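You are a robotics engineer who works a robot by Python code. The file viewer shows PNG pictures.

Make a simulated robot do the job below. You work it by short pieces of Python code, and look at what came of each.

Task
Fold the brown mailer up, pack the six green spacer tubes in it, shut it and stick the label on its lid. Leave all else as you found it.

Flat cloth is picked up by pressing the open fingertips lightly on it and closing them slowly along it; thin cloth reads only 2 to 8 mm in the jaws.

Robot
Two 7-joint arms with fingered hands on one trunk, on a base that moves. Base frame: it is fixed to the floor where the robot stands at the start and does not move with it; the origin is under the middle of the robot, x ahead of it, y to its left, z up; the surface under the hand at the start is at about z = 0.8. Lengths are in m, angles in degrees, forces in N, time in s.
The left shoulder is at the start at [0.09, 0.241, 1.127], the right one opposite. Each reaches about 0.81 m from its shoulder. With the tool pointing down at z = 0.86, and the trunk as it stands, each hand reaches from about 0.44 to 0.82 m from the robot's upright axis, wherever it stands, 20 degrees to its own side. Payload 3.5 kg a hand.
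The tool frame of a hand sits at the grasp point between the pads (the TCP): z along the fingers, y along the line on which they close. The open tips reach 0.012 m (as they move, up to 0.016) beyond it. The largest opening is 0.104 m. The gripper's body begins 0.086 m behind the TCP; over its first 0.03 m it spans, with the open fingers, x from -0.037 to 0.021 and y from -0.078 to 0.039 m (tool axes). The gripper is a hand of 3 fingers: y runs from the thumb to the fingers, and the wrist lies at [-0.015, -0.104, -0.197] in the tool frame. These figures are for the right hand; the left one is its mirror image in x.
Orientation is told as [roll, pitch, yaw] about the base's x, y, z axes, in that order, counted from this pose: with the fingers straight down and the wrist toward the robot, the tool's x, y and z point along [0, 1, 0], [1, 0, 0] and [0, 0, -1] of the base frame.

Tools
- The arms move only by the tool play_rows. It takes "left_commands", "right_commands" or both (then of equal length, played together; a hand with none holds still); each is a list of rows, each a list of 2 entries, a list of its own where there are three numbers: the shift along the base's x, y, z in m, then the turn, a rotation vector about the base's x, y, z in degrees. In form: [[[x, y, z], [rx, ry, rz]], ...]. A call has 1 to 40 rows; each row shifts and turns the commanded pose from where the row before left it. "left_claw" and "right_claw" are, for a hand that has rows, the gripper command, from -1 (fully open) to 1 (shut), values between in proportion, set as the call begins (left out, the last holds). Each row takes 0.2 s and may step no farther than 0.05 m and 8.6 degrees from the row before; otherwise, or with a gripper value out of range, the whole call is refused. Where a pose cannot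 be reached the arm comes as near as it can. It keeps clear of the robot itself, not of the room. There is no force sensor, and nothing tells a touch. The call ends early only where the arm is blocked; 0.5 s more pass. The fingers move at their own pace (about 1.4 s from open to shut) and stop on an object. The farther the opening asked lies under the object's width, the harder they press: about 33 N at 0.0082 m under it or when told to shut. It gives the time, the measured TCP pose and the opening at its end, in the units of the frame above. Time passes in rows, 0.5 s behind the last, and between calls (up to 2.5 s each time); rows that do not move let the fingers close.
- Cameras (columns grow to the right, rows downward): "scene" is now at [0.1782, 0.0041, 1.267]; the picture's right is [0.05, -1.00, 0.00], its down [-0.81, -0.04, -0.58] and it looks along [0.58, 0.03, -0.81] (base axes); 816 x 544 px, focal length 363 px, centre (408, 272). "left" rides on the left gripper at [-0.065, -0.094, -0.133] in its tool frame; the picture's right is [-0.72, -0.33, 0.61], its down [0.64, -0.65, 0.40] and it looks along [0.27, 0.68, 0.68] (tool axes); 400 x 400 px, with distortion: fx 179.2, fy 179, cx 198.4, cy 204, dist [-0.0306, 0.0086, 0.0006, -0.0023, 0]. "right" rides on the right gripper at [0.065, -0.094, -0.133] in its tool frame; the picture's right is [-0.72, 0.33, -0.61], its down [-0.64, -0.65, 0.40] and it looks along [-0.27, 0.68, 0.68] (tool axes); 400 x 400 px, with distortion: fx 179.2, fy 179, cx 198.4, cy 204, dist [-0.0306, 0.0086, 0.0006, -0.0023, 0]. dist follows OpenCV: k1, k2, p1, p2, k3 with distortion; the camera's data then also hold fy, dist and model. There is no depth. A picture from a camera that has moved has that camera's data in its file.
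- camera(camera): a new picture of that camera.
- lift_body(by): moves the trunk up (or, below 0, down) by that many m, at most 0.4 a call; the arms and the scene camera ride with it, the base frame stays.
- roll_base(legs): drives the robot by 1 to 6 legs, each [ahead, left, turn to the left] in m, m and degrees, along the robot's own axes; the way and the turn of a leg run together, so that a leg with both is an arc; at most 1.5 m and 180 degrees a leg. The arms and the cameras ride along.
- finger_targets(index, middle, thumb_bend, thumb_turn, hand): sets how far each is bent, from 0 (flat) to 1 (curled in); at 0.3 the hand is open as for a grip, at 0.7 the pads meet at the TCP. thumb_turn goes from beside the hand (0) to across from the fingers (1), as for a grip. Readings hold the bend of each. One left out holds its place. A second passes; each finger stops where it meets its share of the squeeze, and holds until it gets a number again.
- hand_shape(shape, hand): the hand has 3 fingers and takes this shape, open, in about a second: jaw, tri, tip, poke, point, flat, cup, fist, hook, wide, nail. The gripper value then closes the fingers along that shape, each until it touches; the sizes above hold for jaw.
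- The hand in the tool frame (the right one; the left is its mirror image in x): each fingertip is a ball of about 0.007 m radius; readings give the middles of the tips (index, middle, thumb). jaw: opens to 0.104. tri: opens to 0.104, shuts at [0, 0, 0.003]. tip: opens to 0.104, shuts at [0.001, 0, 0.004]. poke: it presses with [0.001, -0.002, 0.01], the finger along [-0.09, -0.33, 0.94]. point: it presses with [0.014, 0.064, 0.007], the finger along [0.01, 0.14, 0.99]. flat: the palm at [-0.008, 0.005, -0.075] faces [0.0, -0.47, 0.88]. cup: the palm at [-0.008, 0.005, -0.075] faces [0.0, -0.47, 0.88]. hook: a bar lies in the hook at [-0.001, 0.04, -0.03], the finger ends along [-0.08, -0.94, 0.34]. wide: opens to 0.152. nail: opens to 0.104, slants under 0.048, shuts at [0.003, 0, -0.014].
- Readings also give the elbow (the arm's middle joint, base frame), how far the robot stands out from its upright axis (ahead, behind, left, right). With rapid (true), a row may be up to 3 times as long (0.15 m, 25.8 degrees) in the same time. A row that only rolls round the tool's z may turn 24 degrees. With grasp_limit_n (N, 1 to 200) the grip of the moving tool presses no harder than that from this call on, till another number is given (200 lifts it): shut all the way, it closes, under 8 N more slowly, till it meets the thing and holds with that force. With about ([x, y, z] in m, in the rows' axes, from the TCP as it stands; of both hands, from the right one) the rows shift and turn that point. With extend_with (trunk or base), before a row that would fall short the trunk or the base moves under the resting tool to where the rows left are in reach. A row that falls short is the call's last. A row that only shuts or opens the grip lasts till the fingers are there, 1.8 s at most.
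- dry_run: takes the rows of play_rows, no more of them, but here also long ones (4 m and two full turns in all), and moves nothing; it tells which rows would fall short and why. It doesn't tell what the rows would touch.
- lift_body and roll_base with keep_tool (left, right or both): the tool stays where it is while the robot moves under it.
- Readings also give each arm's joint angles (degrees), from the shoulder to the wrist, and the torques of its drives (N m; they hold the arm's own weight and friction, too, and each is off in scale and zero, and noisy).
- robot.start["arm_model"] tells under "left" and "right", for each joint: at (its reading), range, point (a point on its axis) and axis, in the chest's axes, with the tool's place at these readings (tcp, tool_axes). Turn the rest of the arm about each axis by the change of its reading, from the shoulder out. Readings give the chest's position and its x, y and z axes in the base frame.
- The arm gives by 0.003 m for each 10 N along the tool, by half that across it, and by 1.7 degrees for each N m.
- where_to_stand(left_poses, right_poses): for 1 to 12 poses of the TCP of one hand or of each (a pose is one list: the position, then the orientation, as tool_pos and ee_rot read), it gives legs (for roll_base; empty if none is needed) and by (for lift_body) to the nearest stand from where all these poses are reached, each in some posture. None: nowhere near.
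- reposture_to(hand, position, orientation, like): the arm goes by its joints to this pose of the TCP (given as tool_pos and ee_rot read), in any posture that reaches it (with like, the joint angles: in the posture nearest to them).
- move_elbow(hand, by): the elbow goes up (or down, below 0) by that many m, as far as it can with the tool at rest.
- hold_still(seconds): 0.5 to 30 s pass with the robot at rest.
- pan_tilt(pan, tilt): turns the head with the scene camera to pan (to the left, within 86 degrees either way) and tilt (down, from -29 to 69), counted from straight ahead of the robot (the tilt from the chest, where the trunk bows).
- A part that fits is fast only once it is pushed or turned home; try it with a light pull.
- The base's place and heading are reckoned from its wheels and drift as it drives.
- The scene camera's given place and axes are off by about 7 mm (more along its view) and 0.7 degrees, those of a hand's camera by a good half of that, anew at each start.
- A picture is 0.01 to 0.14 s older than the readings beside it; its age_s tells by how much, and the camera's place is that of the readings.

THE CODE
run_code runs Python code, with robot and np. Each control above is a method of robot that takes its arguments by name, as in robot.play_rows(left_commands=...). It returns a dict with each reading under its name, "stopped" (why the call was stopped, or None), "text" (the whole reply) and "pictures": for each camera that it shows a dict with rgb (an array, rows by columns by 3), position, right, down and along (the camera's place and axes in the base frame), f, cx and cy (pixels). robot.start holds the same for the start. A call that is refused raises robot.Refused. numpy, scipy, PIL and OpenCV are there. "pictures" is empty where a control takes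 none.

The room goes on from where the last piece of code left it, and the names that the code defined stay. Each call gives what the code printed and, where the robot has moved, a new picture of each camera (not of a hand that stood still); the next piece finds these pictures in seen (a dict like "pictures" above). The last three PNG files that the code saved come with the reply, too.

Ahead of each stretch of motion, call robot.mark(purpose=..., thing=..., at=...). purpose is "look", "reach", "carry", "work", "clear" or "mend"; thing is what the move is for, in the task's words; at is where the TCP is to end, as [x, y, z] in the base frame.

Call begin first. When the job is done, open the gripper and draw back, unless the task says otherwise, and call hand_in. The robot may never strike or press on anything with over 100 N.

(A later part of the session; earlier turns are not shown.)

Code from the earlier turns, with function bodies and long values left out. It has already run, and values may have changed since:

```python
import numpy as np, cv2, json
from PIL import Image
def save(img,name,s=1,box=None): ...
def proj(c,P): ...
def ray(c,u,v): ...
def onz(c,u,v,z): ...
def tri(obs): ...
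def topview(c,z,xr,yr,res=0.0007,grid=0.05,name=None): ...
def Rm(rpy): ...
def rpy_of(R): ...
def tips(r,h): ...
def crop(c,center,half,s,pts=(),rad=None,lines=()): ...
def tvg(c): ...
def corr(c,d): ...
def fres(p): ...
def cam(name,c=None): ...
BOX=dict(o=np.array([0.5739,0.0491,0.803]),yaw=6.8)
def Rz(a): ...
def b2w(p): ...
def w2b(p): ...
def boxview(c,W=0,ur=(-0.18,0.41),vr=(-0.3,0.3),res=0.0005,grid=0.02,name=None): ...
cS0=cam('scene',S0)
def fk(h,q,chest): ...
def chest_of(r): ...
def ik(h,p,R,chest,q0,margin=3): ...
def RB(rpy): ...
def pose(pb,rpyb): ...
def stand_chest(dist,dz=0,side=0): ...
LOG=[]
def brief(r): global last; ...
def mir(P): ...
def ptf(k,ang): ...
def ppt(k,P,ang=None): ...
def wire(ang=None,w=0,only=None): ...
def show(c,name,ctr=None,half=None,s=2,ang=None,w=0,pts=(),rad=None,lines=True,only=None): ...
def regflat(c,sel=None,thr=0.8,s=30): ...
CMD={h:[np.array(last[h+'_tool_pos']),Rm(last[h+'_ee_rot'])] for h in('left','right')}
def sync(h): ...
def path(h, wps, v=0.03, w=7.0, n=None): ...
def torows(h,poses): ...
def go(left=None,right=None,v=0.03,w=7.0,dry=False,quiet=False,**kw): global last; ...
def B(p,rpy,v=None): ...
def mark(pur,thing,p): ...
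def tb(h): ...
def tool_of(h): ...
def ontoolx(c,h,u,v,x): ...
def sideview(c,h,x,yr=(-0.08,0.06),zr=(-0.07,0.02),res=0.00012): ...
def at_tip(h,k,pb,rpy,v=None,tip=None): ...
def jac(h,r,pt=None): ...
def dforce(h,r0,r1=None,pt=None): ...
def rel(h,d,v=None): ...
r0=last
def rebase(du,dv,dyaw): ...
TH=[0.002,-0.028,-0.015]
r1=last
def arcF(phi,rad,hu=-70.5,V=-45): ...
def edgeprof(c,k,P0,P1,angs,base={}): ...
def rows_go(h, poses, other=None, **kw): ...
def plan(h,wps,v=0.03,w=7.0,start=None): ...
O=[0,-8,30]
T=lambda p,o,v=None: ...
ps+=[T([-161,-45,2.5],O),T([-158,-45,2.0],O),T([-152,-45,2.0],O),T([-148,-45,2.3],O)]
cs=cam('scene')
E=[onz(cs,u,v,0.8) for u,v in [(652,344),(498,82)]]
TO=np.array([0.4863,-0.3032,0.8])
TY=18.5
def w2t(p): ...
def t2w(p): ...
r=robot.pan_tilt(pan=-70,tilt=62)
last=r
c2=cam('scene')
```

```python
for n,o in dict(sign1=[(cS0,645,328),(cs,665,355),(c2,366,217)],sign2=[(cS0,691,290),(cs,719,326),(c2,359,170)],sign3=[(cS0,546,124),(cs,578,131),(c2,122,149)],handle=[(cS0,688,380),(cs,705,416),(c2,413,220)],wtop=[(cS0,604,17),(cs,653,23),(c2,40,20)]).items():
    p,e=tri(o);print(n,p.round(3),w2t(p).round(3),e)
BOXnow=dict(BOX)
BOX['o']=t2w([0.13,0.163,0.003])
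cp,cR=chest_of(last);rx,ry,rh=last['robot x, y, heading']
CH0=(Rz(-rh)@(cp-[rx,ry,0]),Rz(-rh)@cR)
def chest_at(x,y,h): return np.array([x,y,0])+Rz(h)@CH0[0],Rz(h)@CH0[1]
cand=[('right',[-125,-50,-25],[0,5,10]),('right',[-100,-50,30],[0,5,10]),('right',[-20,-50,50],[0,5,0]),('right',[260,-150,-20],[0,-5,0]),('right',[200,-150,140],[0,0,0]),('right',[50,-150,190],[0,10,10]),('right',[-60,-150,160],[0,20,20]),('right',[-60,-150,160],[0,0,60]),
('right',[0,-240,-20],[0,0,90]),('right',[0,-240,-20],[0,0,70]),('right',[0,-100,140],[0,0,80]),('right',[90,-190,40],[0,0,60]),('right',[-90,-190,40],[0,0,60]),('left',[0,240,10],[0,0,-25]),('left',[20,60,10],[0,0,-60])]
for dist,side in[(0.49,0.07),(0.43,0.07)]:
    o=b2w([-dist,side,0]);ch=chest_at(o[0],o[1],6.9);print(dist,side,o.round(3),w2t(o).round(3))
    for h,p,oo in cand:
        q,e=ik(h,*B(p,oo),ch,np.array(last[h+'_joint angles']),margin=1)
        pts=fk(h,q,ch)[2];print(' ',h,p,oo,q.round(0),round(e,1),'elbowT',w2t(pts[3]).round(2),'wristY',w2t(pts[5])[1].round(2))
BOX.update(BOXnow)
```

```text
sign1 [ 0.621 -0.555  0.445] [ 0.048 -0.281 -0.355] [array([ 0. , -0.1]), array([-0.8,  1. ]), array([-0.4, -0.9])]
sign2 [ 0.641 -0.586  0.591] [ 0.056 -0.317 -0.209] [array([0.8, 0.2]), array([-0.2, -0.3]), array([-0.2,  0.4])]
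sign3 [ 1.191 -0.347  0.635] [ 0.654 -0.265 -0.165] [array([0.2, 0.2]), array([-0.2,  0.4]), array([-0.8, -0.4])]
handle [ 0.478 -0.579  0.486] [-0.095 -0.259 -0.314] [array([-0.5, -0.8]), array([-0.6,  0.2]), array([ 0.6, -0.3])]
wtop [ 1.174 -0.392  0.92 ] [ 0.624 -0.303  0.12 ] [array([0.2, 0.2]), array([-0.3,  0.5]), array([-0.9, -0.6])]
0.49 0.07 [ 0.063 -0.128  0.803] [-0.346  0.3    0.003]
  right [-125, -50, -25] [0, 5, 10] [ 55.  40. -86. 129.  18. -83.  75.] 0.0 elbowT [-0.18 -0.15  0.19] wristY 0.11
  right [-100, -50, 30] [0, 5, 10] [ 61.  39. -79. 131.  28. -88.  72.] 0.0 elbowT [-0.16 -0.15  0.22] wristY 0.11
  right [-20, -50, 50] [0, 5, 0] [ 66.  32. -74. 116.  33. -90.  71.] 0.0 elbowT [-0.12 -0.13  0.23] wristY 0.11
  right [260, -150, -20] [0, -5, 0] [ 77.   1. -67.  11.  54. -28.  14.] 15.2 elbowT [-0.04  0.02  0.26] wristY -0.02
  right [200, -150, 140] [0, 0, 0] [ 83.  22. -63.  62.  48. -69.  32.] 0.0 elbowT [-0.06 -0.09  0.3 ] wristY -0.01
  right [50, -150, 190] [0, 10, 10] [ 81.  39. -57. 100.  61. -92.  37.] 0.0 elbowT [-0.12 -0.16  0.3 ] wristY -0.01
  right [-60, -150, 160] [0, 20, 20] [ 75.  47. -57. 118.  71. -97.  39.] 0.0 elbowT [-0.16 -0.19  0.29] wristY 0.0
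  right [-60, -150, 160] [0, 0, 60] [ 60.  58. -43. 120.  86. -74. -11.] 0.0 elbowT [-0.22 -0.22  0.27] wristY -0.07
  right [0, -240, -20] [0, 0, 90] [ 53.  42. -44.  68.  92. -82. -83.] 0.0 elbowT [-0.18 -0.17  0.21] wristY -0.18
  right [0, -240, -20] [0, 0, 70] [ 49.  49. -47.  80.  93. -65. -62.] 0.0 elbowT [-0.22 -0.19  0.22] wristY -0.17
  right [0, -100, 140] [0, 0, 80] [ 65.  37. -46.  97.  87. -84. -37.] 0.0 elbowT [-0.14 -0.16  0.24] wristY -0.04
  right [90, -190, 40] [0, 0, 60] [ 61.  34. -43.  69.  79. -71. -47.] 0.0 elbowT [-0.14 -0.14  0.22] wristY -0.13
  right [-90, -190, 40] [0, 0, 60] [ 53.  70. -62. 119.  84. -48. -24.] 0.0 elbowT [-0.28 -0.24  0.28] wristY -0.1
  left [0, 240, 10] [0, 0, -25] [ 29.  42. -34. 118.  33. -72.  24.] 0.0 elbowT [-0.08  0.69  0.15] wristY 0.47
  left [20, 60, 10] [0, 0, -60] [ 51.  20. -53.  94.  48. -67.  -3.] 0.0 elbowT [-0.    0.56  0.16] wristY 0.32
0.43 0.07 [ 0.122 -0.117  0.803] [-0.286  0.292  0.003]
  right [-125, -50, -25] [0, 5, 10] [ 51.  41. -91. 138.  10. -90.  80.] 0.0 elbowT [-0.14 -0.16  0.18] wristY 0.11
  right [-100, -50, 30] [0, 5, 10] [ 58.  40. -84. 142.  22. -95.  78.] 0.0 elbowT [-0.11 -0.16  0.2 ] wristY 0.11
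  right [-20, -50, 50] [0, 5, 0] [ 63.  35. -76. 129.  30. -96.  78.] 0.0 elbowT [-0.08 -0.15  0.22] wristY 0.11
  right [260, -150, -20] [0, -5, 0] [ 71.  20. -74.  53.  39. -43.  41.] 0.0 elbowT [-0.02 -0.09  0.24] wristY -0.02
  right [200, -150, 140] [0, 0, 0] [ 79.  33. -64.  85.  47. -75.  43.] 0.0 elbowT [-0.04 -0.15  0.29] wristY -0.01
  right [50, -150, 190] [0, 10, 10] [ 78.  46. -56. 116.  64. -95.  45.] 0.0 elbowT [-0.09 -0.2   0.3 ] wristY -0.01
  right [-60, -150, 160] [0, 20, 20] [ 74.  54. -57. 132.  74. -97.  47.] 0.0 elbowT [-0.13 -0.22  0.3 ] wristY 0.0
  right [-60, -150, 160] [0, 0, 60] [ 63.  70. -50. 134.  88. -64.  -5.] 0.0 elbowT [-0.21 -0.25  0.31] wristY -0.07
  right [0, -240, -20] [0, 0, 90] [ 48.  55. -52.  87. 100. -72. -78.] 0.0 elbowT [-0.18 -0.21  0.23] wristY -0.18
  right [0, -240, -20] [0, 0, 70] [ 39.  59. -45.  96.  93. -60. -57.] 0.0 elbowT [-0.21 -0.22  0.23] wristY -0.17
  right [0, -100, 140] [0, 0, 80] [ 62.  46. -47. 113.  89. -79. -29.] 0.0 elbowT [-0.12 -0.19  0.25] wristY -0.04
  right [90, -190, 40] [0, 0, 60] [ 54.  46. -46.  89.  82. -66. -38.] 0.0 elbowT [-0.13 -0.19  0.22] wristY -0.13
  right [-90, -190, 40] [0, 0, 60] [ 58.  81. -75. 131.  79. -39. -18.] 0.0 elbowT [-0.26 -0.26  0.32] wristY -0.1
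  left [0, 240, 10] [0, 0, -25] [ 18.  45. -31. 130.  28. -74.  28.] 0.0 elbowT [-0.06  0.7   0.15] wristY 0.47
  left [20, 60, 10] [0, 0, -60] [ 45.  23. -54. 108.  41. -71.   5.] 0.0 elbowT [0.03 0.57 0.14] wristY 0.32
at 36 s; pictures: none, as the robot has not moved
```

```python
BOX['o']=t2w([0.125,0.163,0.003])
cand=[('right',[-128,-30,-28],[0,5,5]),('right',[-100,-30,30],[0,10,5]),('right',[-20,-40,50],[0,5,0]),('right',[260,-150,-20],[0,-5,0]),('right',[50,-150,190],[0,10,10]),('right',[-60,-150,160],[0,20,20]),
('right',[0,-240,-20],[0,0,90]),('right',[0,-100,140],[0,0,80]),('right',[90,-190,40],[0,0,60]),('right',[-90,-190,40],[0,0,60]),('left',[0,240,10],[0,0,-25]),('left',[20,60,10],[0,0,-60]),('left',[100,190,40],[0,0,-70]),('left',[0,-60,10],[0,0,-60])]
for dist,side in[(0.45,0.12),(0.46,0.13)]:
    o=b2w([-dist,side,0]);ch=chest_at(o[0],o[1],6.9);print(dist,side,o.round(3),w2t(o).round(3))
    for h,p,oo in cand:
        q,e=ik(h,*B(p,oo),ch,np.array(last[h+'_joint angles']),margin=1)
        pts=fk(h,q,ch)[2];print(' ',h,p,oo,q.round(0),round(e,1),'elbowT',w2t(pts[3]).round(2),'elbW',pts[3].round(2))
print(BOX['o']-BOXnow['o'])
BOX.update(BOXnow)
```

```text
0.45 0.12 [ 0.089 -0.073  0.803] [-0.304  0.344  0.003]
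  right [-128, -30, -28] [0, 5, 5] [ 50.  46. -88. 137.  11. -87.  82.] 0.0 elbowT [-0.17 -0.13  0.19] elbW [ 0.37 -0.48  0.99]
  right [-100, -30, 30] [0, 10, 5] [ 59.  44. -78. 138.  32. -93.  77.] 0.0 elbowT [-0.14 -0.13  0.22] elbW [ 0.4  -0.47  1.02]
  right [-20, -40, 50] [0, 5, 0] [ 63.  42. -74. 127.  33. -89.  73.] 0.0 elbowT [-0.12 -0.12  0.23] elbW [ 0.41 -0.46  1.03]
  right [260, -150, -20] [0, -5, 0] [ 72.  18. -69.  39.  48. -38.  24.] 0.0 elbowT [-0.03 -0.03  0.24] elbW [ 0.47 -0.34  1.04]
  right [50, -150, 190] [0, 10, 10] [ 77.  51. -54. 110.  66. -90.  36.] 0.0 elbowT [-0.13 -0.16  0.3 ] elbW [ 0.42 -0.5   1.1 ]
  right [-60, -150, 160] [0, 20, 20] [ 73.  61. -55. 127.  76. -93.  36.] 0.0 elbowT [-0.18 -0.18  0.31] elbW [ 0.38 -0.53  1.11]
  right [0, -240, -20] [0, 0, 90] [ 51.  53. -49.  74. 102. -79. -88.] 0.0 elbowT [-0.18 -0.16  0.23] elbW [ 0.36 -0.51  1.03]
  right [0, -100, 140] [0, 0, 80] [ 60.  49. -42. 106.  93. -83. -38.] 0.0 elbowT [-0.15 -0.15  0.25] elbW [ 0.39 -0.49  1.05]
  right [90, -190, 40] [0, 0, 60] [ 55.  45. -42.  78.  86. -70. -49.] 0.0 elbowT [-0.14 -0.14  0.23] elbW [ 0.39 -0.48  1.03]
  right [-90, -190, 40] [0, 0, 60] [ 55.  83. -70. 122.  95. -40. -36.] 0.0 elbowT [-0.29 -0.2   0.33] elbW [ 0.28 -0.59  1.13]
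  left [0, 240, 10] [0, 0, -25] [ 26.  35. -38. 125.  23. -79.  30.] 0.0 elbowT [-0.05  0.7   0.13] elbW [0.21 0.35 0.93]
  left [20, 60, 10] [0, 0, -60] [ 49.  14. -56.  98.  39. -70.   5.] 0.0 elbowT [0.03 0.58 0.15] elbW [0.33 0.25 0.95]
  left [100, 190, 40] [0, 0, -70] [ 56.  28. -47.  87.  67. -71. -28.] 0.0 elbowT [0.05 0.64 0.19] elbW [0.33 0.32 0.99]
  left [0, -60, 10] [0, 0, -60] [ 54.  -4. -64.  81.  32. -68.  12.] 0.0 elbowT [0.02 0.47 0.16] elbW [0.36 0.15 0.96]
0.46 0.13 [ 0.077 -0.065  0.803] [-0.312  0.356  0.003]
  right [-128, -30, -28] [0, 5, 5] [ 51.  48. -87. 136.  13. -84.  80.] 0.0 elbowT [-0.18 -0.12  0.2 ] elbW [ 0.35 -0.48  1.  ]
  right [-100, -30, 30] [0, 10, 5] [ 59.  46. -77. 136.  33. -90.  75.] 0.0 elbowT [-0.15 -0.12  0.23] elbW [ 0.38 -0.47  1.03]
  right [-20, -40, 50] [0, 5, 0] [ 64.  43. -73. 125.  34. -87.  71.] 0.0 elbowT [-0.13 -0.12  0.24] elbW [ 0.4  -0.46  1.04]
  right [260, -150, -20] [0, -5, 0] [ 73.  14. -65.  29.  52. -35.  14.] 0.0 elbowT [-0.03  0.    0.25] elbW [ 0.46 -0.31  1.05]
  right [50, -150, 190] [0, 10, 10] [ 77.  51. -54. 107.  66. -90.  33.] 0.0 elbowT [-0.14 -0.15  0.3 ] elbW [ 0.4  -0.49  1.1 ]
  right [-60, -150, 160] [0, 20, 20] [ 72.  61. -55. 124.  76. -92.  33.] 0.0 elbowT [-0.19 -0.17  0.31] elbW [ 0.36 -0.53  1.11]
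  right [0, -240, -20] [0, 0, 90] [ 52.  51. -48.  69. 101. -81. -90.] 0.0 elbowT [-0.18 -0.14  0.23] elbW [ 0.36 -0.49  1.03]
  right [0, -100, 140] [0, 0, 80] [ 58.  46. -37. 102.  91. -87. -41.] 0.0 elbowT [-0.15 -0.13  0.24] elbW [ 0.38 -0.48  1.04]
  right [90, -190, 40] [0, 0, 60] [ 56.  43. -40.  73.  85. -72. -52.] 0.0 elbowT [-0.14 -0.12  0.22] elbW [ 0.39 -0.46  1.02]
  right [-90, -190, 40] [0, 0, 60] [ 54.  82. -67. 118.  98. -42. -40.] 0.0 elbowT [-0.29 -0.19  0.33] elbW [ 0.27 -0.58  1.13]
  left [0, 240, 10] [0, 0, -25] [ 29.  33. -39. 123.  23. -80.  30.] 0.0 elbowT [-0.05  0.7   0.13] elbW [0.21 0.35 0.93]
  left [20, 60, 10] [0, 0, -60] [ 51.  12. -57.  94.  40. -70.   4.] 0.0 elbowT [0.02 0.58 0.15] elbW [0.33 0.25 0.95]
  left [100, 190, 40] [0, 0, -70] [ 58.  25. -47.  83.  67. -70. -28.] 0.0 elbowT [0.05 0.64 0.19] elbW [0.33 0.32 0.99]
  left [0, -60, 10] [0, 0, -60] [ 55.  -7. -63.  76.  32. -67.  10.] 0.0 elbowT [0.01 0.47 0.17] elbW [0.35 0.15 0.97]
[-0.03236974 -0.15772659  0.        ]
at 36 s; pictures: none, as the robot has not moved
```

```python
r=robot.pan_tilt(pan=-14,tilt=58);last=r
tgt=t2w([0.125,0.163,0.003]);roll=np.array([-0.018,-0.0685,0]);drag=tgt-BOX['o']-roll+[0,-0.003,0]
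mark("carry","brown mailer: slide it over the table's corner",CMD['left'][0]+drag+roll)
BOX['o']=tgt-roll
r=go(left=[(CMD['left'][0]+drag+[0,0,0.003],CMD['left'][1])],right=[T([-178,-45,45],[0,8,5])],v=0.018)
p0={h:np.array(last[h+'_tool_pos']) for h in CMD};R0_={h:Rm(last[h+'_ee_rot']) for h in CMD}
def ride(f,*a,**k):
    # base or trunk move with the hands riding along: carry the commanded poses over
    global last
    b0=last['robot x, y, heading'];r=f(*a,**k);b1=r['robot x, y, heading'];Q=Rz(b1[2]-b0[2])
    for h in CMD:
        CMD[h]=[Q@(CMD[h][0]-[b0[0],b0[1],0])+[b1[0],b1[1],0],Q@CMD[h][1]]
    brief(r);print(b1);return r
r=ride(robot.roll_base,legs=[[-0.026,-0.066,0]])
BOX['o']=tgt.copy()
cs=cam('scene');print(regflat(cs,s=40));show(cs,'a.png')
```

```text
t 42.5 stopped None
  left pos [0.5779, 0.0283, 0.8129] box [19.2 66.4  9.9] rot [0.5, -1.4, -53.0] w 0.0931 jaw [0.3, 0.3, 0.38, 0.97] q [48.7, 16.2, -56.5, 98.9, 41.8, -68.2, 0.5] elb [0.3434, 0.3349, 0.9461]
  right pos [0.4532, -0.0968, 0.8313] box [-126.2  -33.9   28.3] rot [-0.2, 7.3, 14.6] w 0.0154 fingers [0.92, 0.93, 0.43, 1.0] q [55.5, 46.2, -80.8, 144.1, 24.1, -95.7, 80.4] elb [0.4034, -0.4089, 1.0109]
  err left [6.9 9.3 8.6] [-0.6 -0.8  0.4]
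  err right [26.1 10.9  2.1] [-0.  -0.7 -0.9]
t 44.2 stopped None
  left pos [0.5585, -0.0451, 0.8132] box [-13.3  -2.3  10.2] rot [0.3, -1.2, -53.2] w 0.0933 jaw [0.3, 0.29, 0.38, 0.96] q [48.9, 15.8, -56.6, 98.7, 41.9, -68.5, 0.7] elb [0.3316, 0.2599, 0.9477]
  right pos [0.4352, -0.1647, 0.8319] box [-156.3  -97.3   28.9] rot [-0.1, 7.4, 14.5] w 0.0154 fingers [0.92, 0.93, 0.43, 1.0] q [55.5, 46.2, -80.8, 144.0, 24.2, -95.7, 80.4] elb [0.387, -0.4797, 1.0107]
[0.0869, -0.0719, 6.7]
Traceback (most recent call last):
  File "code32", line 17, in <module>
    cs=cam('scene');print(regflat(cs,s=40));show(cs,'a.png')
                          ~~~~~~~^^^^^^^^^
  File "code12", line 53, in regflat
    M,inl=cv2.estimateAffinePartial2D(A,Bq,ransacReprojThreshold=2)
          ~~~~~~~~~~~~~~~~~~~~~~~~~~~^^^^^^^^^^^^^^^^^^^^^^^^^^^^^^
cv2.error: OpenCV(4.12.0) /io/opencv/modules/calib3d/src/ptsetreg.cpp:1108: error: (-215:Assertion failed) count >= 0 && to.checkVector(2) == count in function 'estimateAffinePartial2D'
at 44 s; pictures: scene, right, left
```

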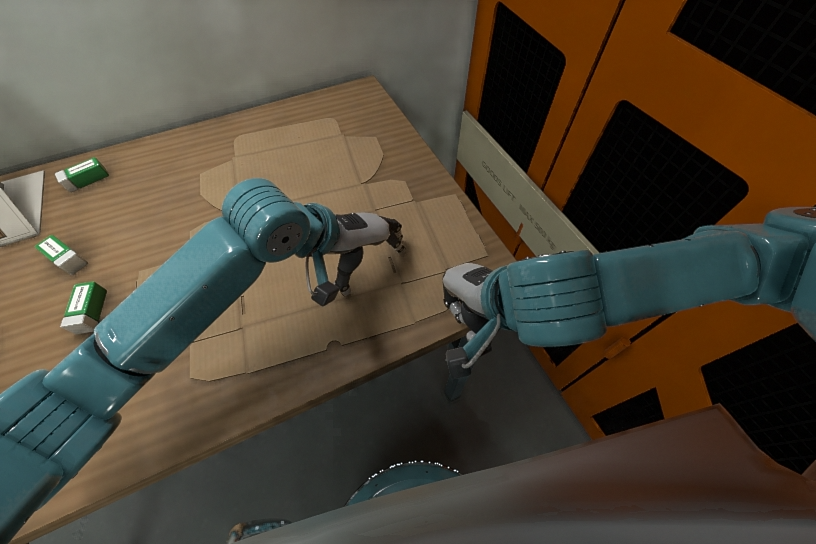

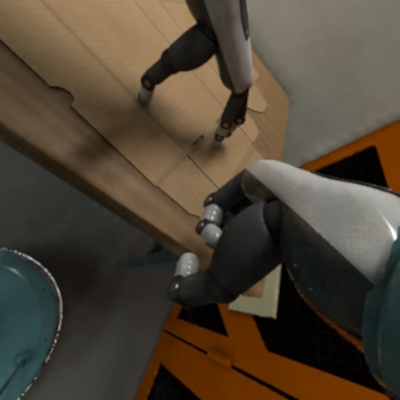

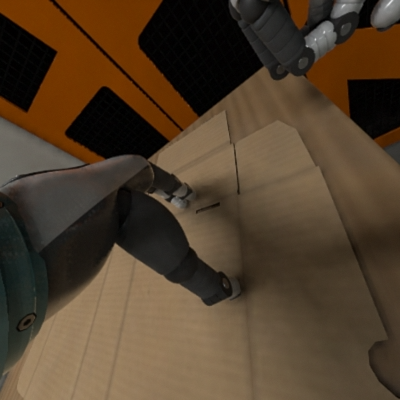

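```python
BOX.update(BOXnow)
cs=cam('scene');print(regflat(cs,s=40));show(cs,'a.png')
for rr in LOG[-4:]: print(rr['t'],dforce('left',r0,rr),rr['left_bend'],rr['left_fingertips'])
print(tb('left'))
cl=cam('left');cr=cam('right')
TLf=tips(last,'left')
a=crop(cr,proj(cr,TLf[2])[0],(25,25),14,TLf,0.007);b=crop(cr,proj(cr,TLf[0])[0],(25,25),14,TLf,0.007)
Image.fromarray(np.hstack([a,b])).save('b.png')
```

```text
{'n': 10, 'du': np.float64(-0.3), 'dv': np.float64(-1.3), 'yaw': np.float64(0.04), 'scale': np.float64(0.999)}
28.4 [ -1.9  -0.1 -17.9] [0.3, 0.3, 0.38, 0.97] [[-0.0061, 0.058, 0.003], [0.0117, 0.0594, 0.0044], [-0.0003, -0.0582, -0.0002]]
34.0 [ -2.   -3.3 -19.1] [0.3, 0.31, 0.38, 0.97] [[-0.0061, 0.058, 0.003], [0.0112, 0.0581, 0.0033], [0.0005, -0.0565, 0.0009]]
42.5 [ -3.6  -7.1 -14.2] [0.3, 0.3, 0.38, 0.97] [[-0.0061, 0.058, 0.003], [0.0099, 0.0597, 0.0042], [-0.0022, -0.0569, 0.0005]]
44.2 [ -1.5  -1.6 -13.6] [0.3, 0.29, 0.38, 0.96] [[-0.0061, 0.058, 0.003], [0.0099, 0.0597, 0.0042], [-0.0033, -0.0552, 0.0009]]
[[ -23.4 -142.1    8.4]
 [  -8.3 -136.6    7.3]
 [ -71.1  -39.4    8.1]]
at 45 s; pictures: a.png, b.png
```

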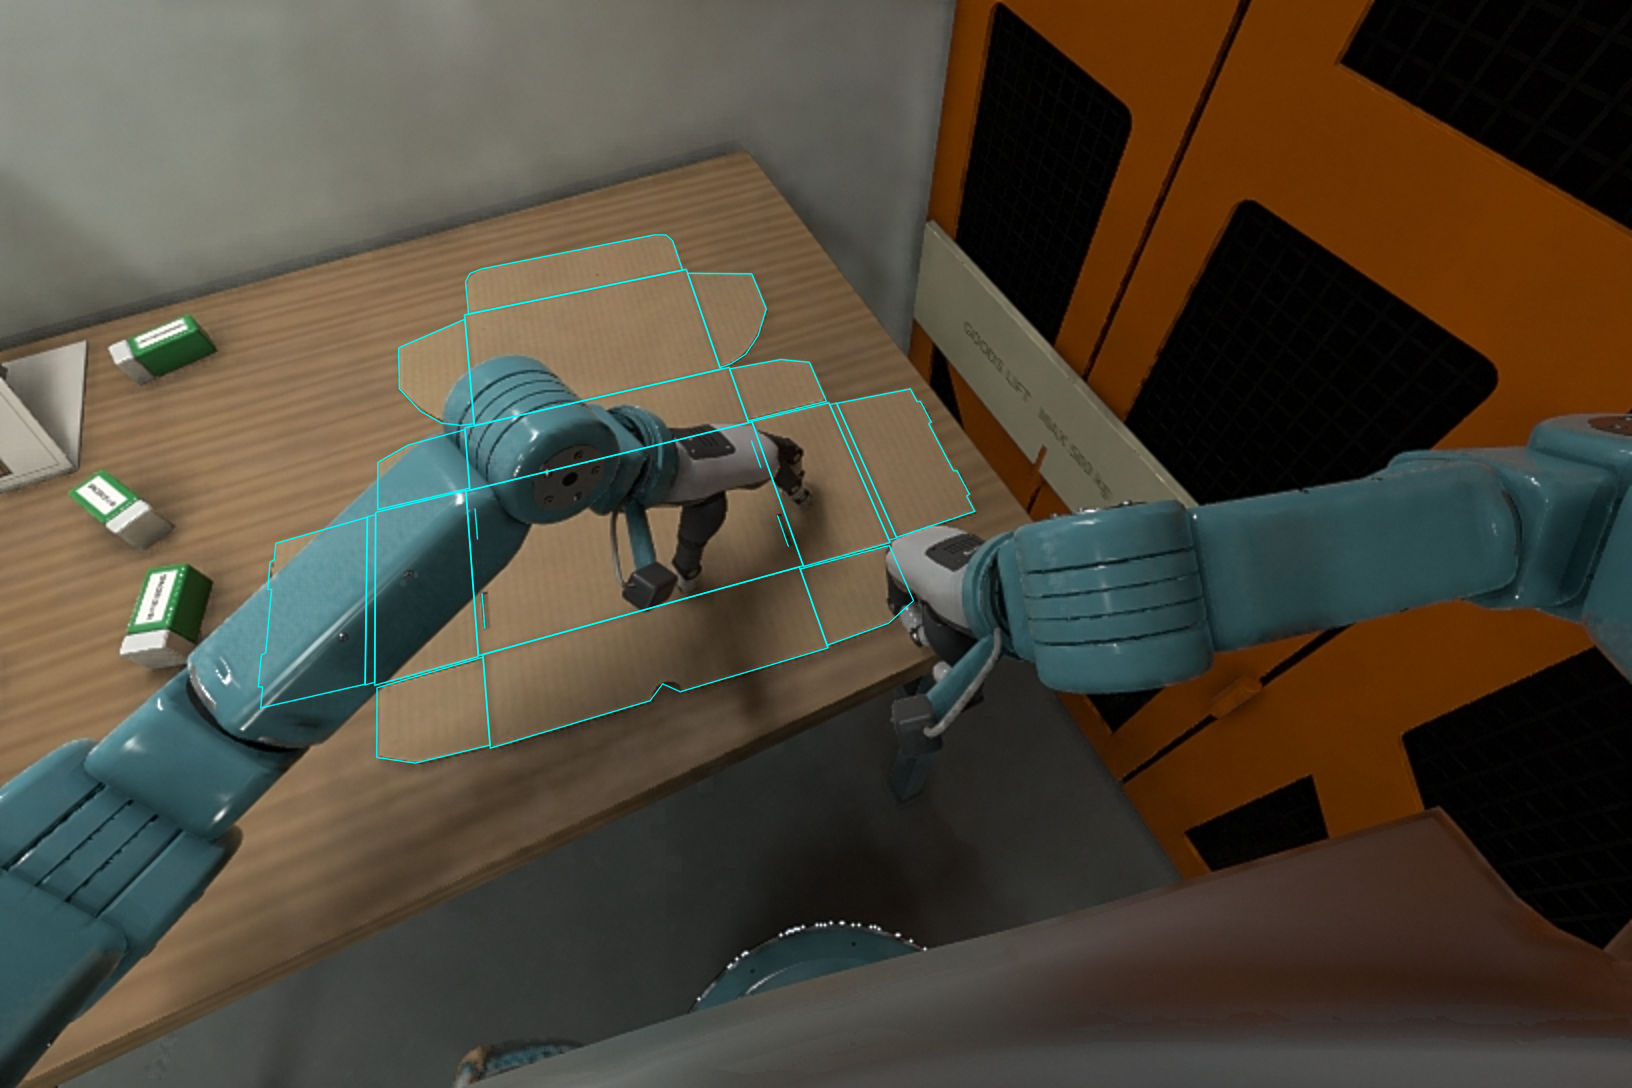

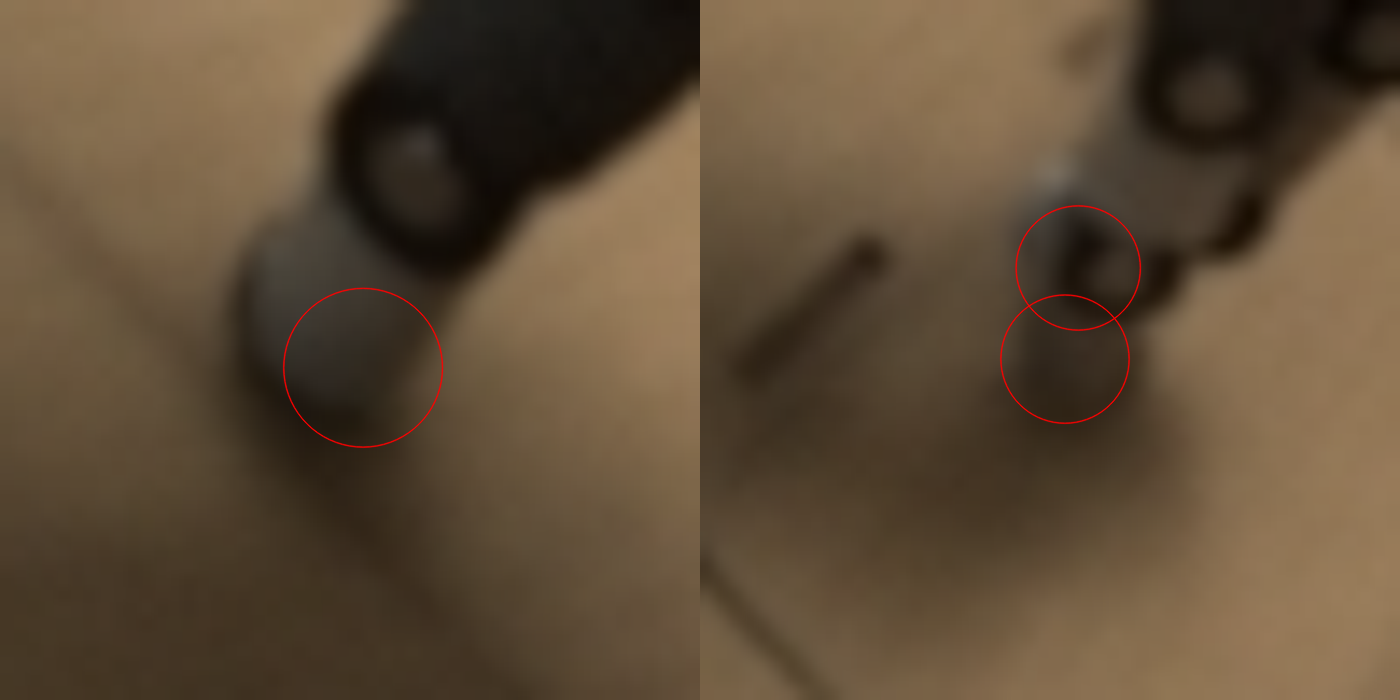

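```python
rebase(-0.3,-1.3,0.04)
mark("mend","brown mailer: hold it with the finger pads",b2w([0.02,0.09,-0.005]))
sync('left')
r=go(left=[rel('left',[5,10,32])],v=0.025,quiet=True)
r=robot.hand_shape(shape='wide',hand='left');last=r;print(r['left_fingertips'],r['left_bend'],r['left_gripper_width'])
print(tb('left'));sync('left')
zt=np.array(r['left_fingertips'])[:,2].max()*1000+7
r=go(left=[B([20,85,zt+18],[0,0,-72]),B([20,90,zt+5],[0,0,-75],0.008)],v=0.035)
rfree=last
r=go(left=[rel('left',[0,0,-11],0.005),rel('left',[-10,-27,-11],0.01)])
print(tb('left'),r['left_fingertips'],r['left_bend'],dforce('left',rfree))
cs=cam('scene')
try: print(regflat(cs,s=40))
except Exception as e: print('no match')
show(cs,'a.png',ctr=(330,260),half=(220,160),s=3)
```

```text
[[-0.0057, 0.0812, -0.0128], [0.0109, 0.0807, -0.0109], [0.0011, -0.0824, -0.0133]] [0.15, 0.18, 0.0, 1.0] 0.148
[[  -6.7 -150.5   54.7]
 [   8.  -142.7   52.9]
 [ -73.2   -0.9   51.5]]
t 48.5 stopped None
  left pos [0.5897, 0.1384, 0.805] box [20.9 88.6  2. ] rot [0.0, 0.0, -64.7] w 0.1513 wide [0.14, 0.16, 0.0, 1.0] q [50.5, 34.5, -46.1, 87.9, 73.6, -67.8, -39.3] elb [0.3038, 0.3512, 0.9848]
  right pos [0.4354, -0.1656, 0.831] box [-186.5 -181.9   28. ] rot [-0.1, 7.4, 14.5] w 0.0154 fingers [0.92, 0.93, 0.43, 1.0] q [55.5, 46.2, -80.8, 144.0, 24.2, -95.7, 80.4] elb [0.387, -0.4758, 1.0077]
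  err left [ 0.9 -1.4  0.9] [ 0.   0.  -0.3]
t 50.0 stopped None
  left pos [0.5855, 0.1093, 0.797] box [11.4 60.8 -6. ] rot [0.1, -0.3, -64.6] w 0.1514 wide [0.14, 0.16, 0.0, 1.0] q [49.3, 32.1, -47.7, 89.5, 69.9, -66.1, -35.6] elb [0.3059, 0.3392, 0.9732]
  right pos [0.4353, -0.1656, 0.831] box [-186.6 -181.9   28. ] rot [-0.1, 7.4, 14.5] w 0.0154 fingers [0.92, 0.93, 0.43, 1.0] q [55.5, 46.2, -80.8, 144.0, 24.2, -95.7, 80.4] elb [0.387, -0.4758, 1.0077]
  err left [ 1.4 -2.2  3.9] [-0.2 -0.2 -0.2]
[[ 26.7 -20.1   8. ]
 [ 43.1 -16.2   9. ]
 [ -9.9 142.6   9.1]] [[-0.0059, 0.0822, -0.0136], [0.0109, 0.0826, -0.0145], [0.0004, -0.0844, -0.0155]] [0.14, 0.16, 0.0, 1.0] [-0.9 -1.  -3.2]
{'n': 13, 'du': np.float64(0.0), 'dv': np.float64(0.1), 'yaw': np.float64(0.02), 'scale': np.float64(0.9998)}
at 50 s; pictures: scene, left, a.png
```

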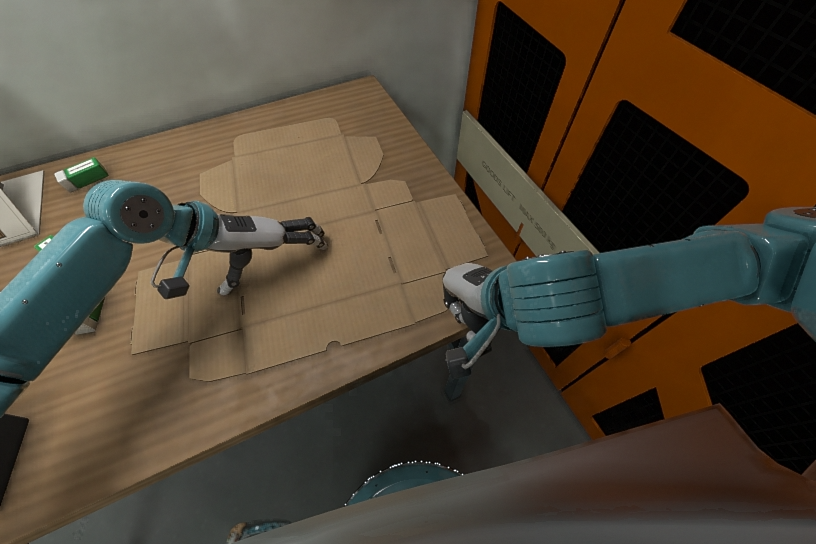

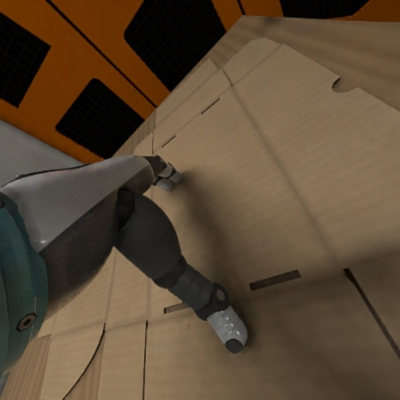

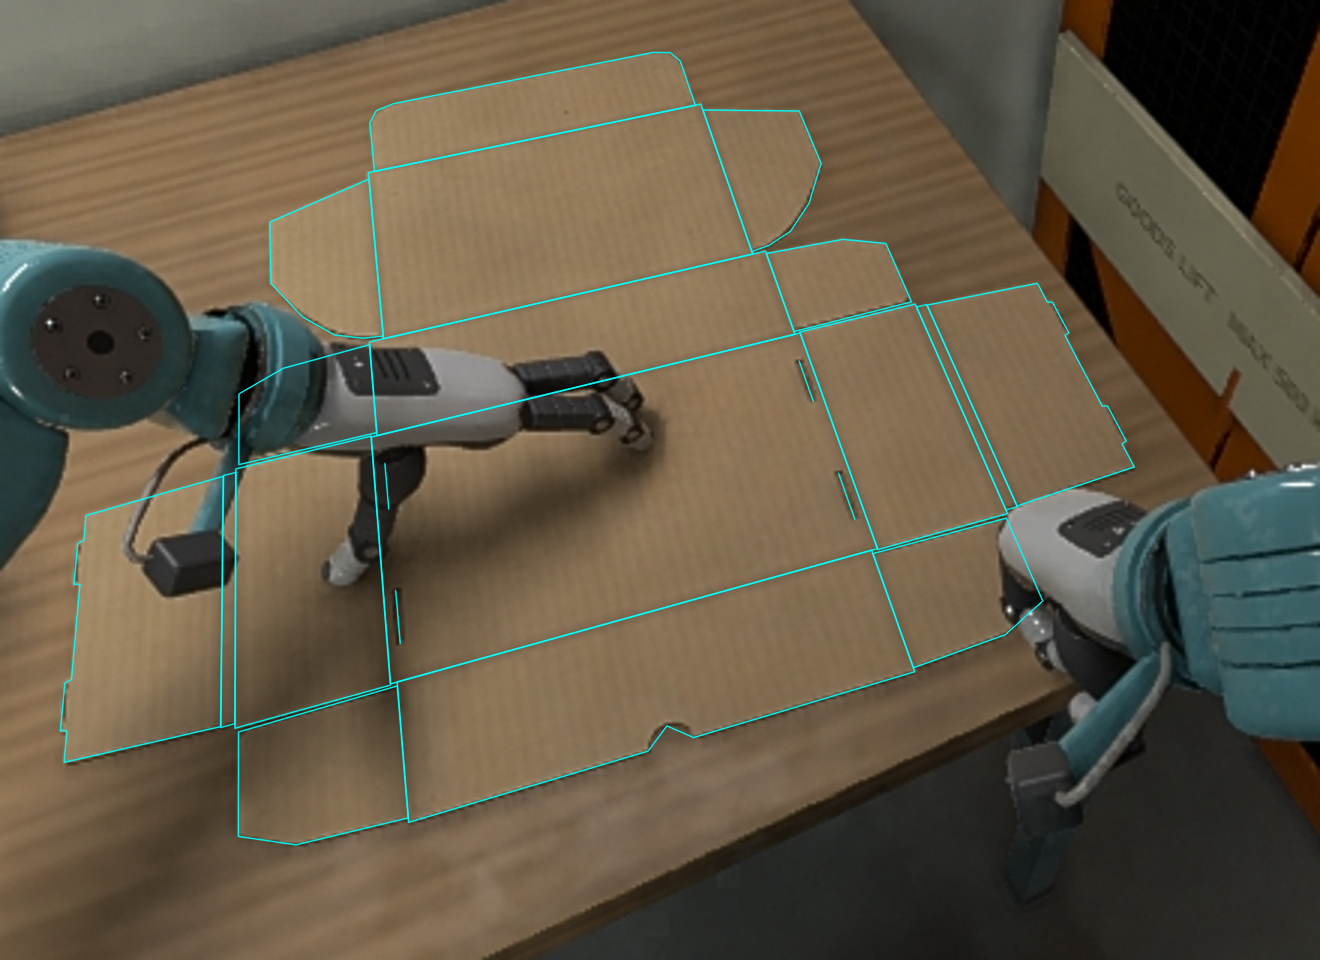

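```python
r=go(left=[rel('left',[0,0,-8],0.005),rel('left',[-8,-22,-8],0.01)])
print(tb('left'),r['left_fingertips'],r['left_bend'],dforce('left',rfree))
cs=cam('scene')
try: print(regflat(cs,s=40))
except Exception as e: print('no match')
show(cs,'a.png',ctr=(330,260),half=(220,160),s=3)
```

```text
t 51.3 stopped None
  left pos [0.5821, 0.0887, 0.7931] box [ 4.3 41.2 -9.9] rot [0.5, -0.8, -64.5] w 0.1514 wide [0.14, 0.15, 0.0, 1.0] q [48.9, 30.1, -48.6, 90.6, 67.2, -65.2, -33.0] elb [0.3075, 0.3303, 0.9685]
  right pos [0.434, -0.1652, 0.831] box [-187.8 -181.3   28. ] rot [-0.2, 7.4, 14.5] w 0.0154 fingers [0.92, 0.93, 0.43, 1.0] q [55.5, 46.2, -80.8, 143.9, 24.2, -95.6, 80.4] elb [0.387, -0.4758, 1.0077]
  err left [2.3 0.2 8. ] [-0.5 -0.8 -0.1]
[[ 19.2 -40.4   5. ]
 [ 36.2 -38.1   5.6]
 [-17.4 123.4   3.7]] [[-0.0065, 0.0829, -0.0138], [0.0105, 0.085, -0.0142], [0.0004, -0.0848, -0.0148]] [0.14, 0.15, 0.0, 1.0] [ -1.9  -4.8 -14.3]
{'n': 12, 'du': np.float64(-0.4), 'dv': np.float64(-2.3), 'yaw': np.float64(0.23), 'scale': np.float64(0.9987)}
at 51 s; pictures: scene, left, a.png
```

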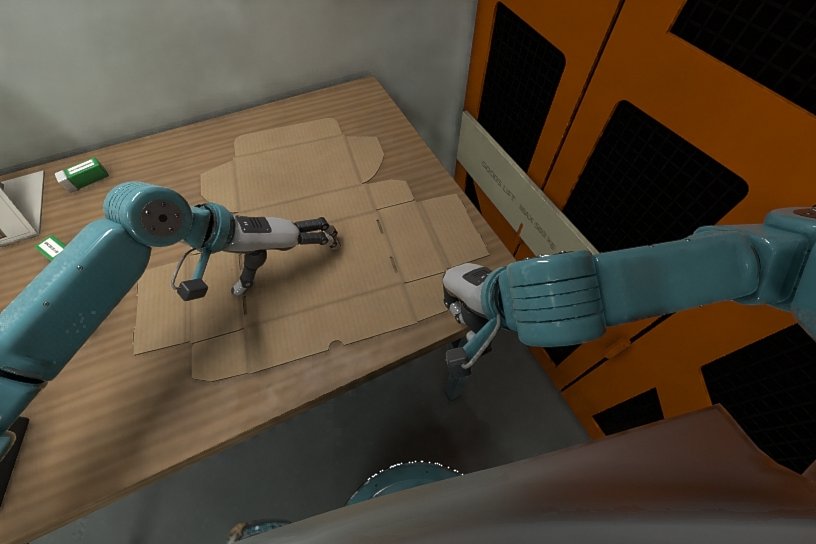

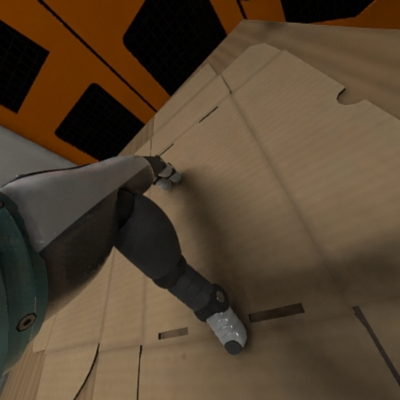

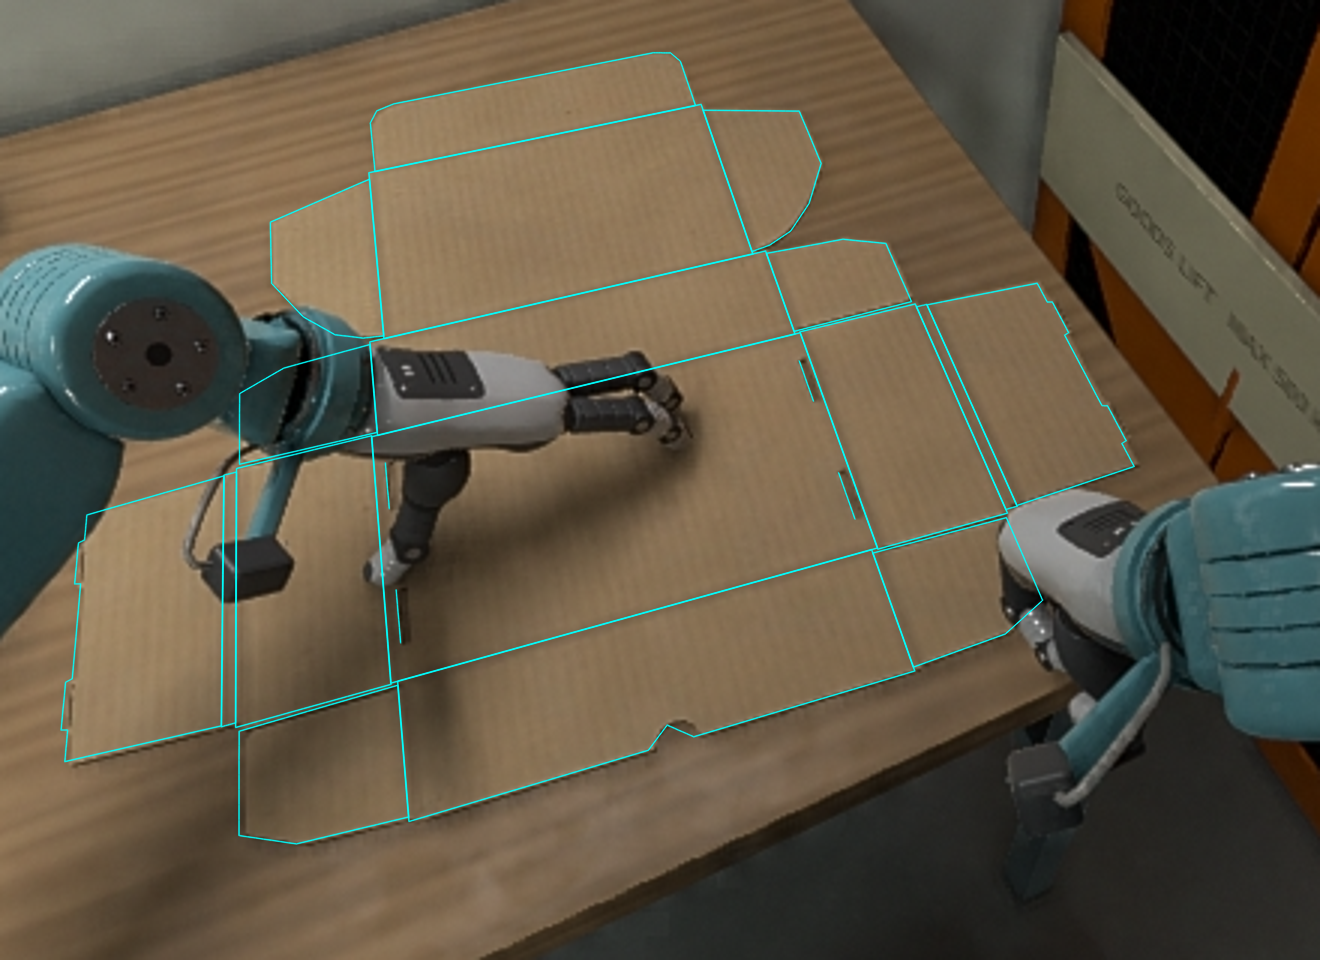

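```python
rebase(-0.4,-2.3,0.23)
WT=[0.0008,-0.083,-0.014]
OL=[0,-0.7,-4.4]
tgt=t2w([0.125,0.163,0.003]);D=(tgt-BOX['o'])@Rz(BOX['yaw'])*1000;print(D)
TLw=lambda p,v=None: at_tip('left',2,p,OL,v,tip=WT)
mark("reach","brown mailer: its left edges",TLw([89,210,2])[0])
r=go(left=[rel('left',[0,3,25]),B([100,140,30],[0,0,-30]),TLw([90,211,25]),TLw([89,210,10],0.008),TLw([89,210,2],0.004)],v=0.035)
print(tb('left'),dforce('left',rfree))
cs=cam('scene');show(cs,'a.png',ctr=(250,230),half=(120,90),s=6,pts=tips(last,'left'),rad=0.007)
```

```text
[ -60.61006058 -145.28108863    0.        ]
t 54.7 stopped None
  left pos [0.7168, 0.2771, 0.7939] box [172.5 203.3  -9.1] rot [0.0, -0.4, 6.2] w 0.1513 wide [0.14, 0.16, 0.0, 1.0] q [54.0, 26.8, -37.7, 67.1, 30.4, -59.8, 21.6] elb [0.3318, 0.3198, 0.9855]
  right pos [0.4345, -0.1652, 0.8311] box [-187.7 -178.3   28.1] rot [-0.1, 7.4, 14.5] w 0.0154 fingers [0.92, 0.93, 0.43, 1.0] q [55.5, 46.2, -80.8, 144.0, 24.2, -95.7, 80.4] elb [0.387, -0.4758, 1.0077]
  err left [0.6 0.5 1.9] [-0.   0.3 -0.2]
[[254.5 190.2   5.3]
 [255.3 207.7   5. ]
 [ 89.6 209.5   7. ]] [1.2 0.8 0.6]
at 55 s; pictures: scene, left, a.png
```

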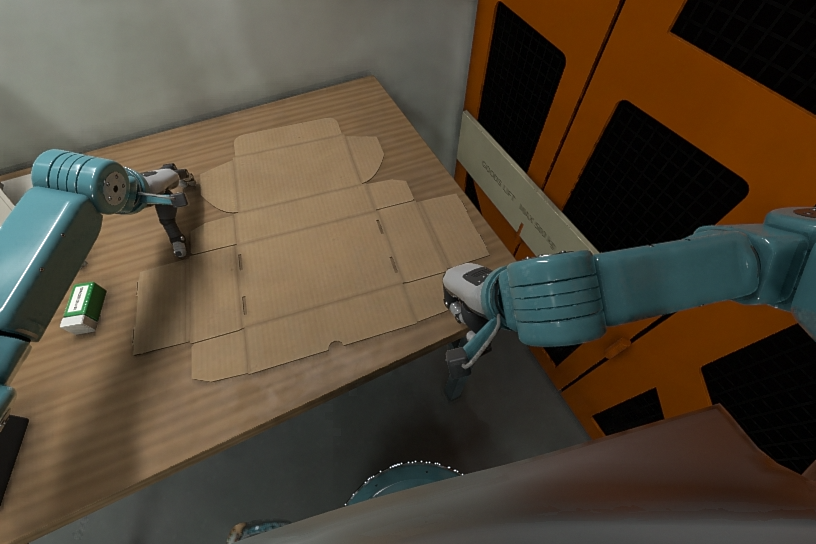

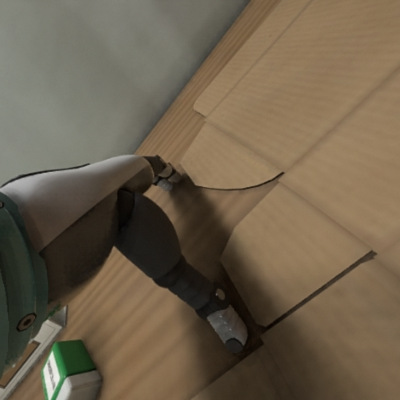

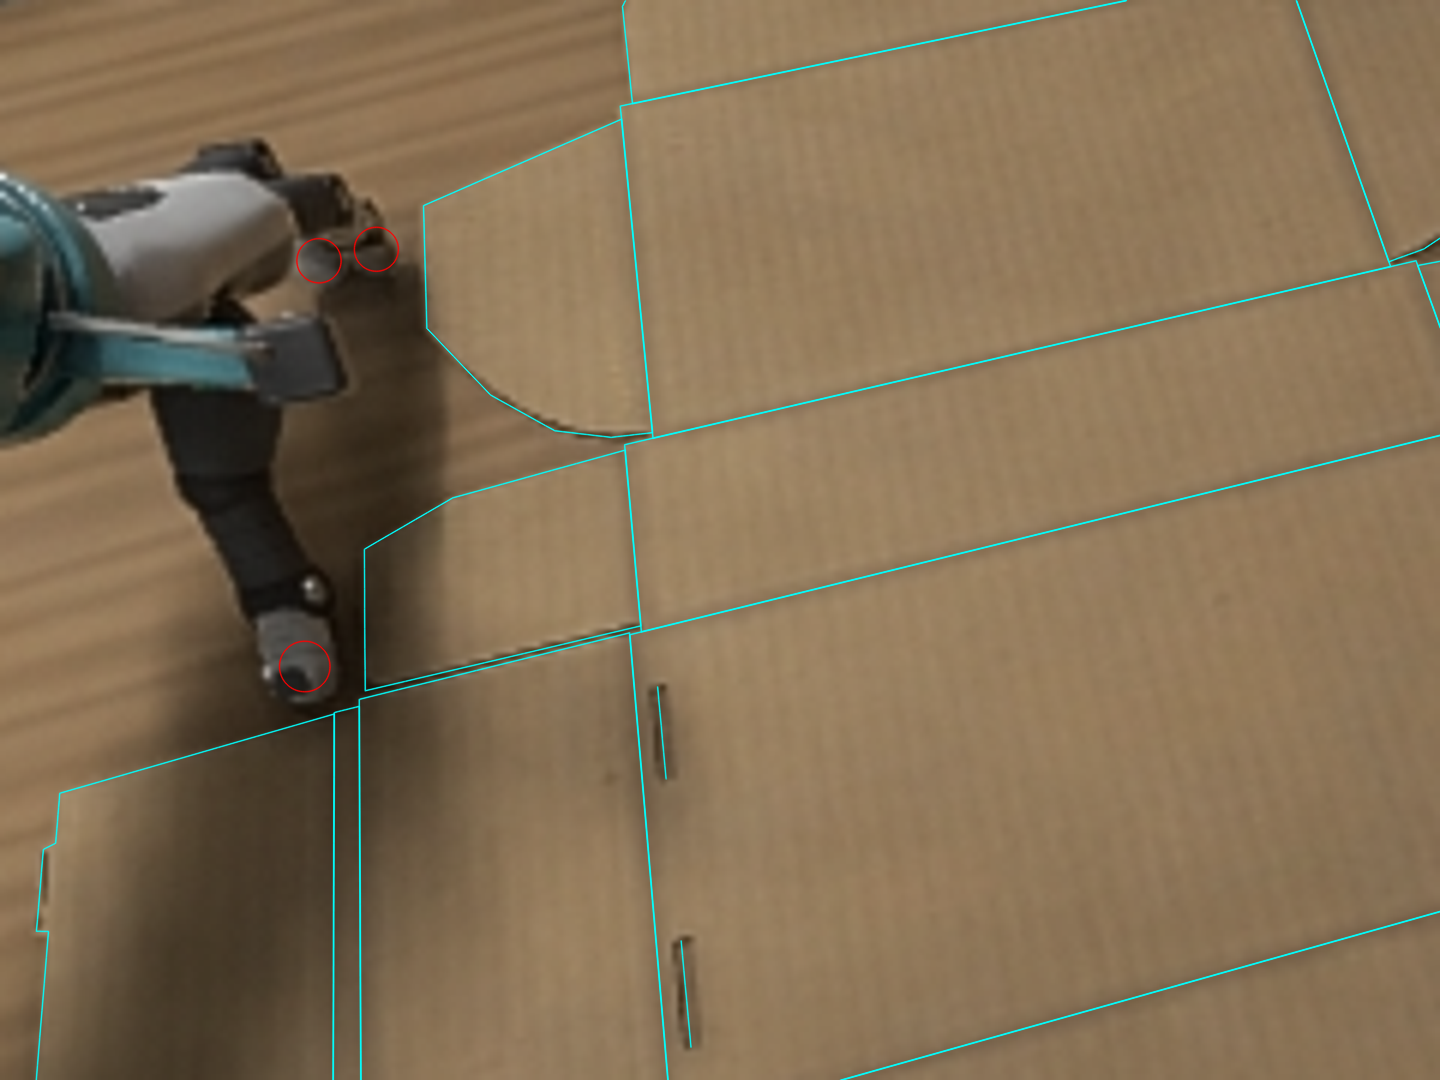

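```python
OL=[0,-1.4,-4.4]
mark("carry","brown mailer: slide it over the table's corner",TLw([82+D[0],203+D[1],-1])[0])
r=go(left=[TLw([88,208,-1.2],0.004),TLw([82,203,-1.2],0.006),TLw([82+D[0]*.4,203+D[1]*.4,-1.2],0.013)])
print(tb('left'),dforce('left',rfree))
rebase(D[0]*.4,D[1]*.4,0)
cs=cam('scene')
try: g=regflat(cs,s=40);print(g)
except Exception as e: print('no match')
show(cs,'a.png',ctr=(380,260),half=(220,160),s=3)
```

```text
t 56.5 stopped None
  left pos [0.6993, 0.2091, 0.794] box [142.5 139.8  -9. ] rot [-0.2, -1.1, 6.1] w 0.1514 wide [0.14, 0.16, 0.0, 1.0] q [50.6, 23.8, -40.9, 77.4, 22.7, -65.4, 32.4] elb [0.3284, 0.3062, 0.9694]
  right pos [0.4344, -0.1651, 0.8311] box [-187.7 -178.2   28.1] rot [-0.1, 7.4, 14.5] w 0.0154 fingers [0.92, 0.93, 0.43, 1.0] q [55.5, 46.2, -80.8, 144.0, 24.2, -95.7, 80.4] elb [0.387, -0.4758, 1.0077]
  err left [1.8 2.1 4.2] [-0.2  0.3 -0.3]
[[224.3 126.6   6.4]
 [225.2 144.1   6. ]
 [ 58.3 146.5   4.6]] [ 0.9 -1.1 -2.3]
{'n': 13, 'du': np.float64(4.5), 'dv': np.float64(-1.6), 'yaw': np.float64(1.43), 'scale': np.float64(1.0002)}
at 56 s; pictures: scene, left, a.png
```

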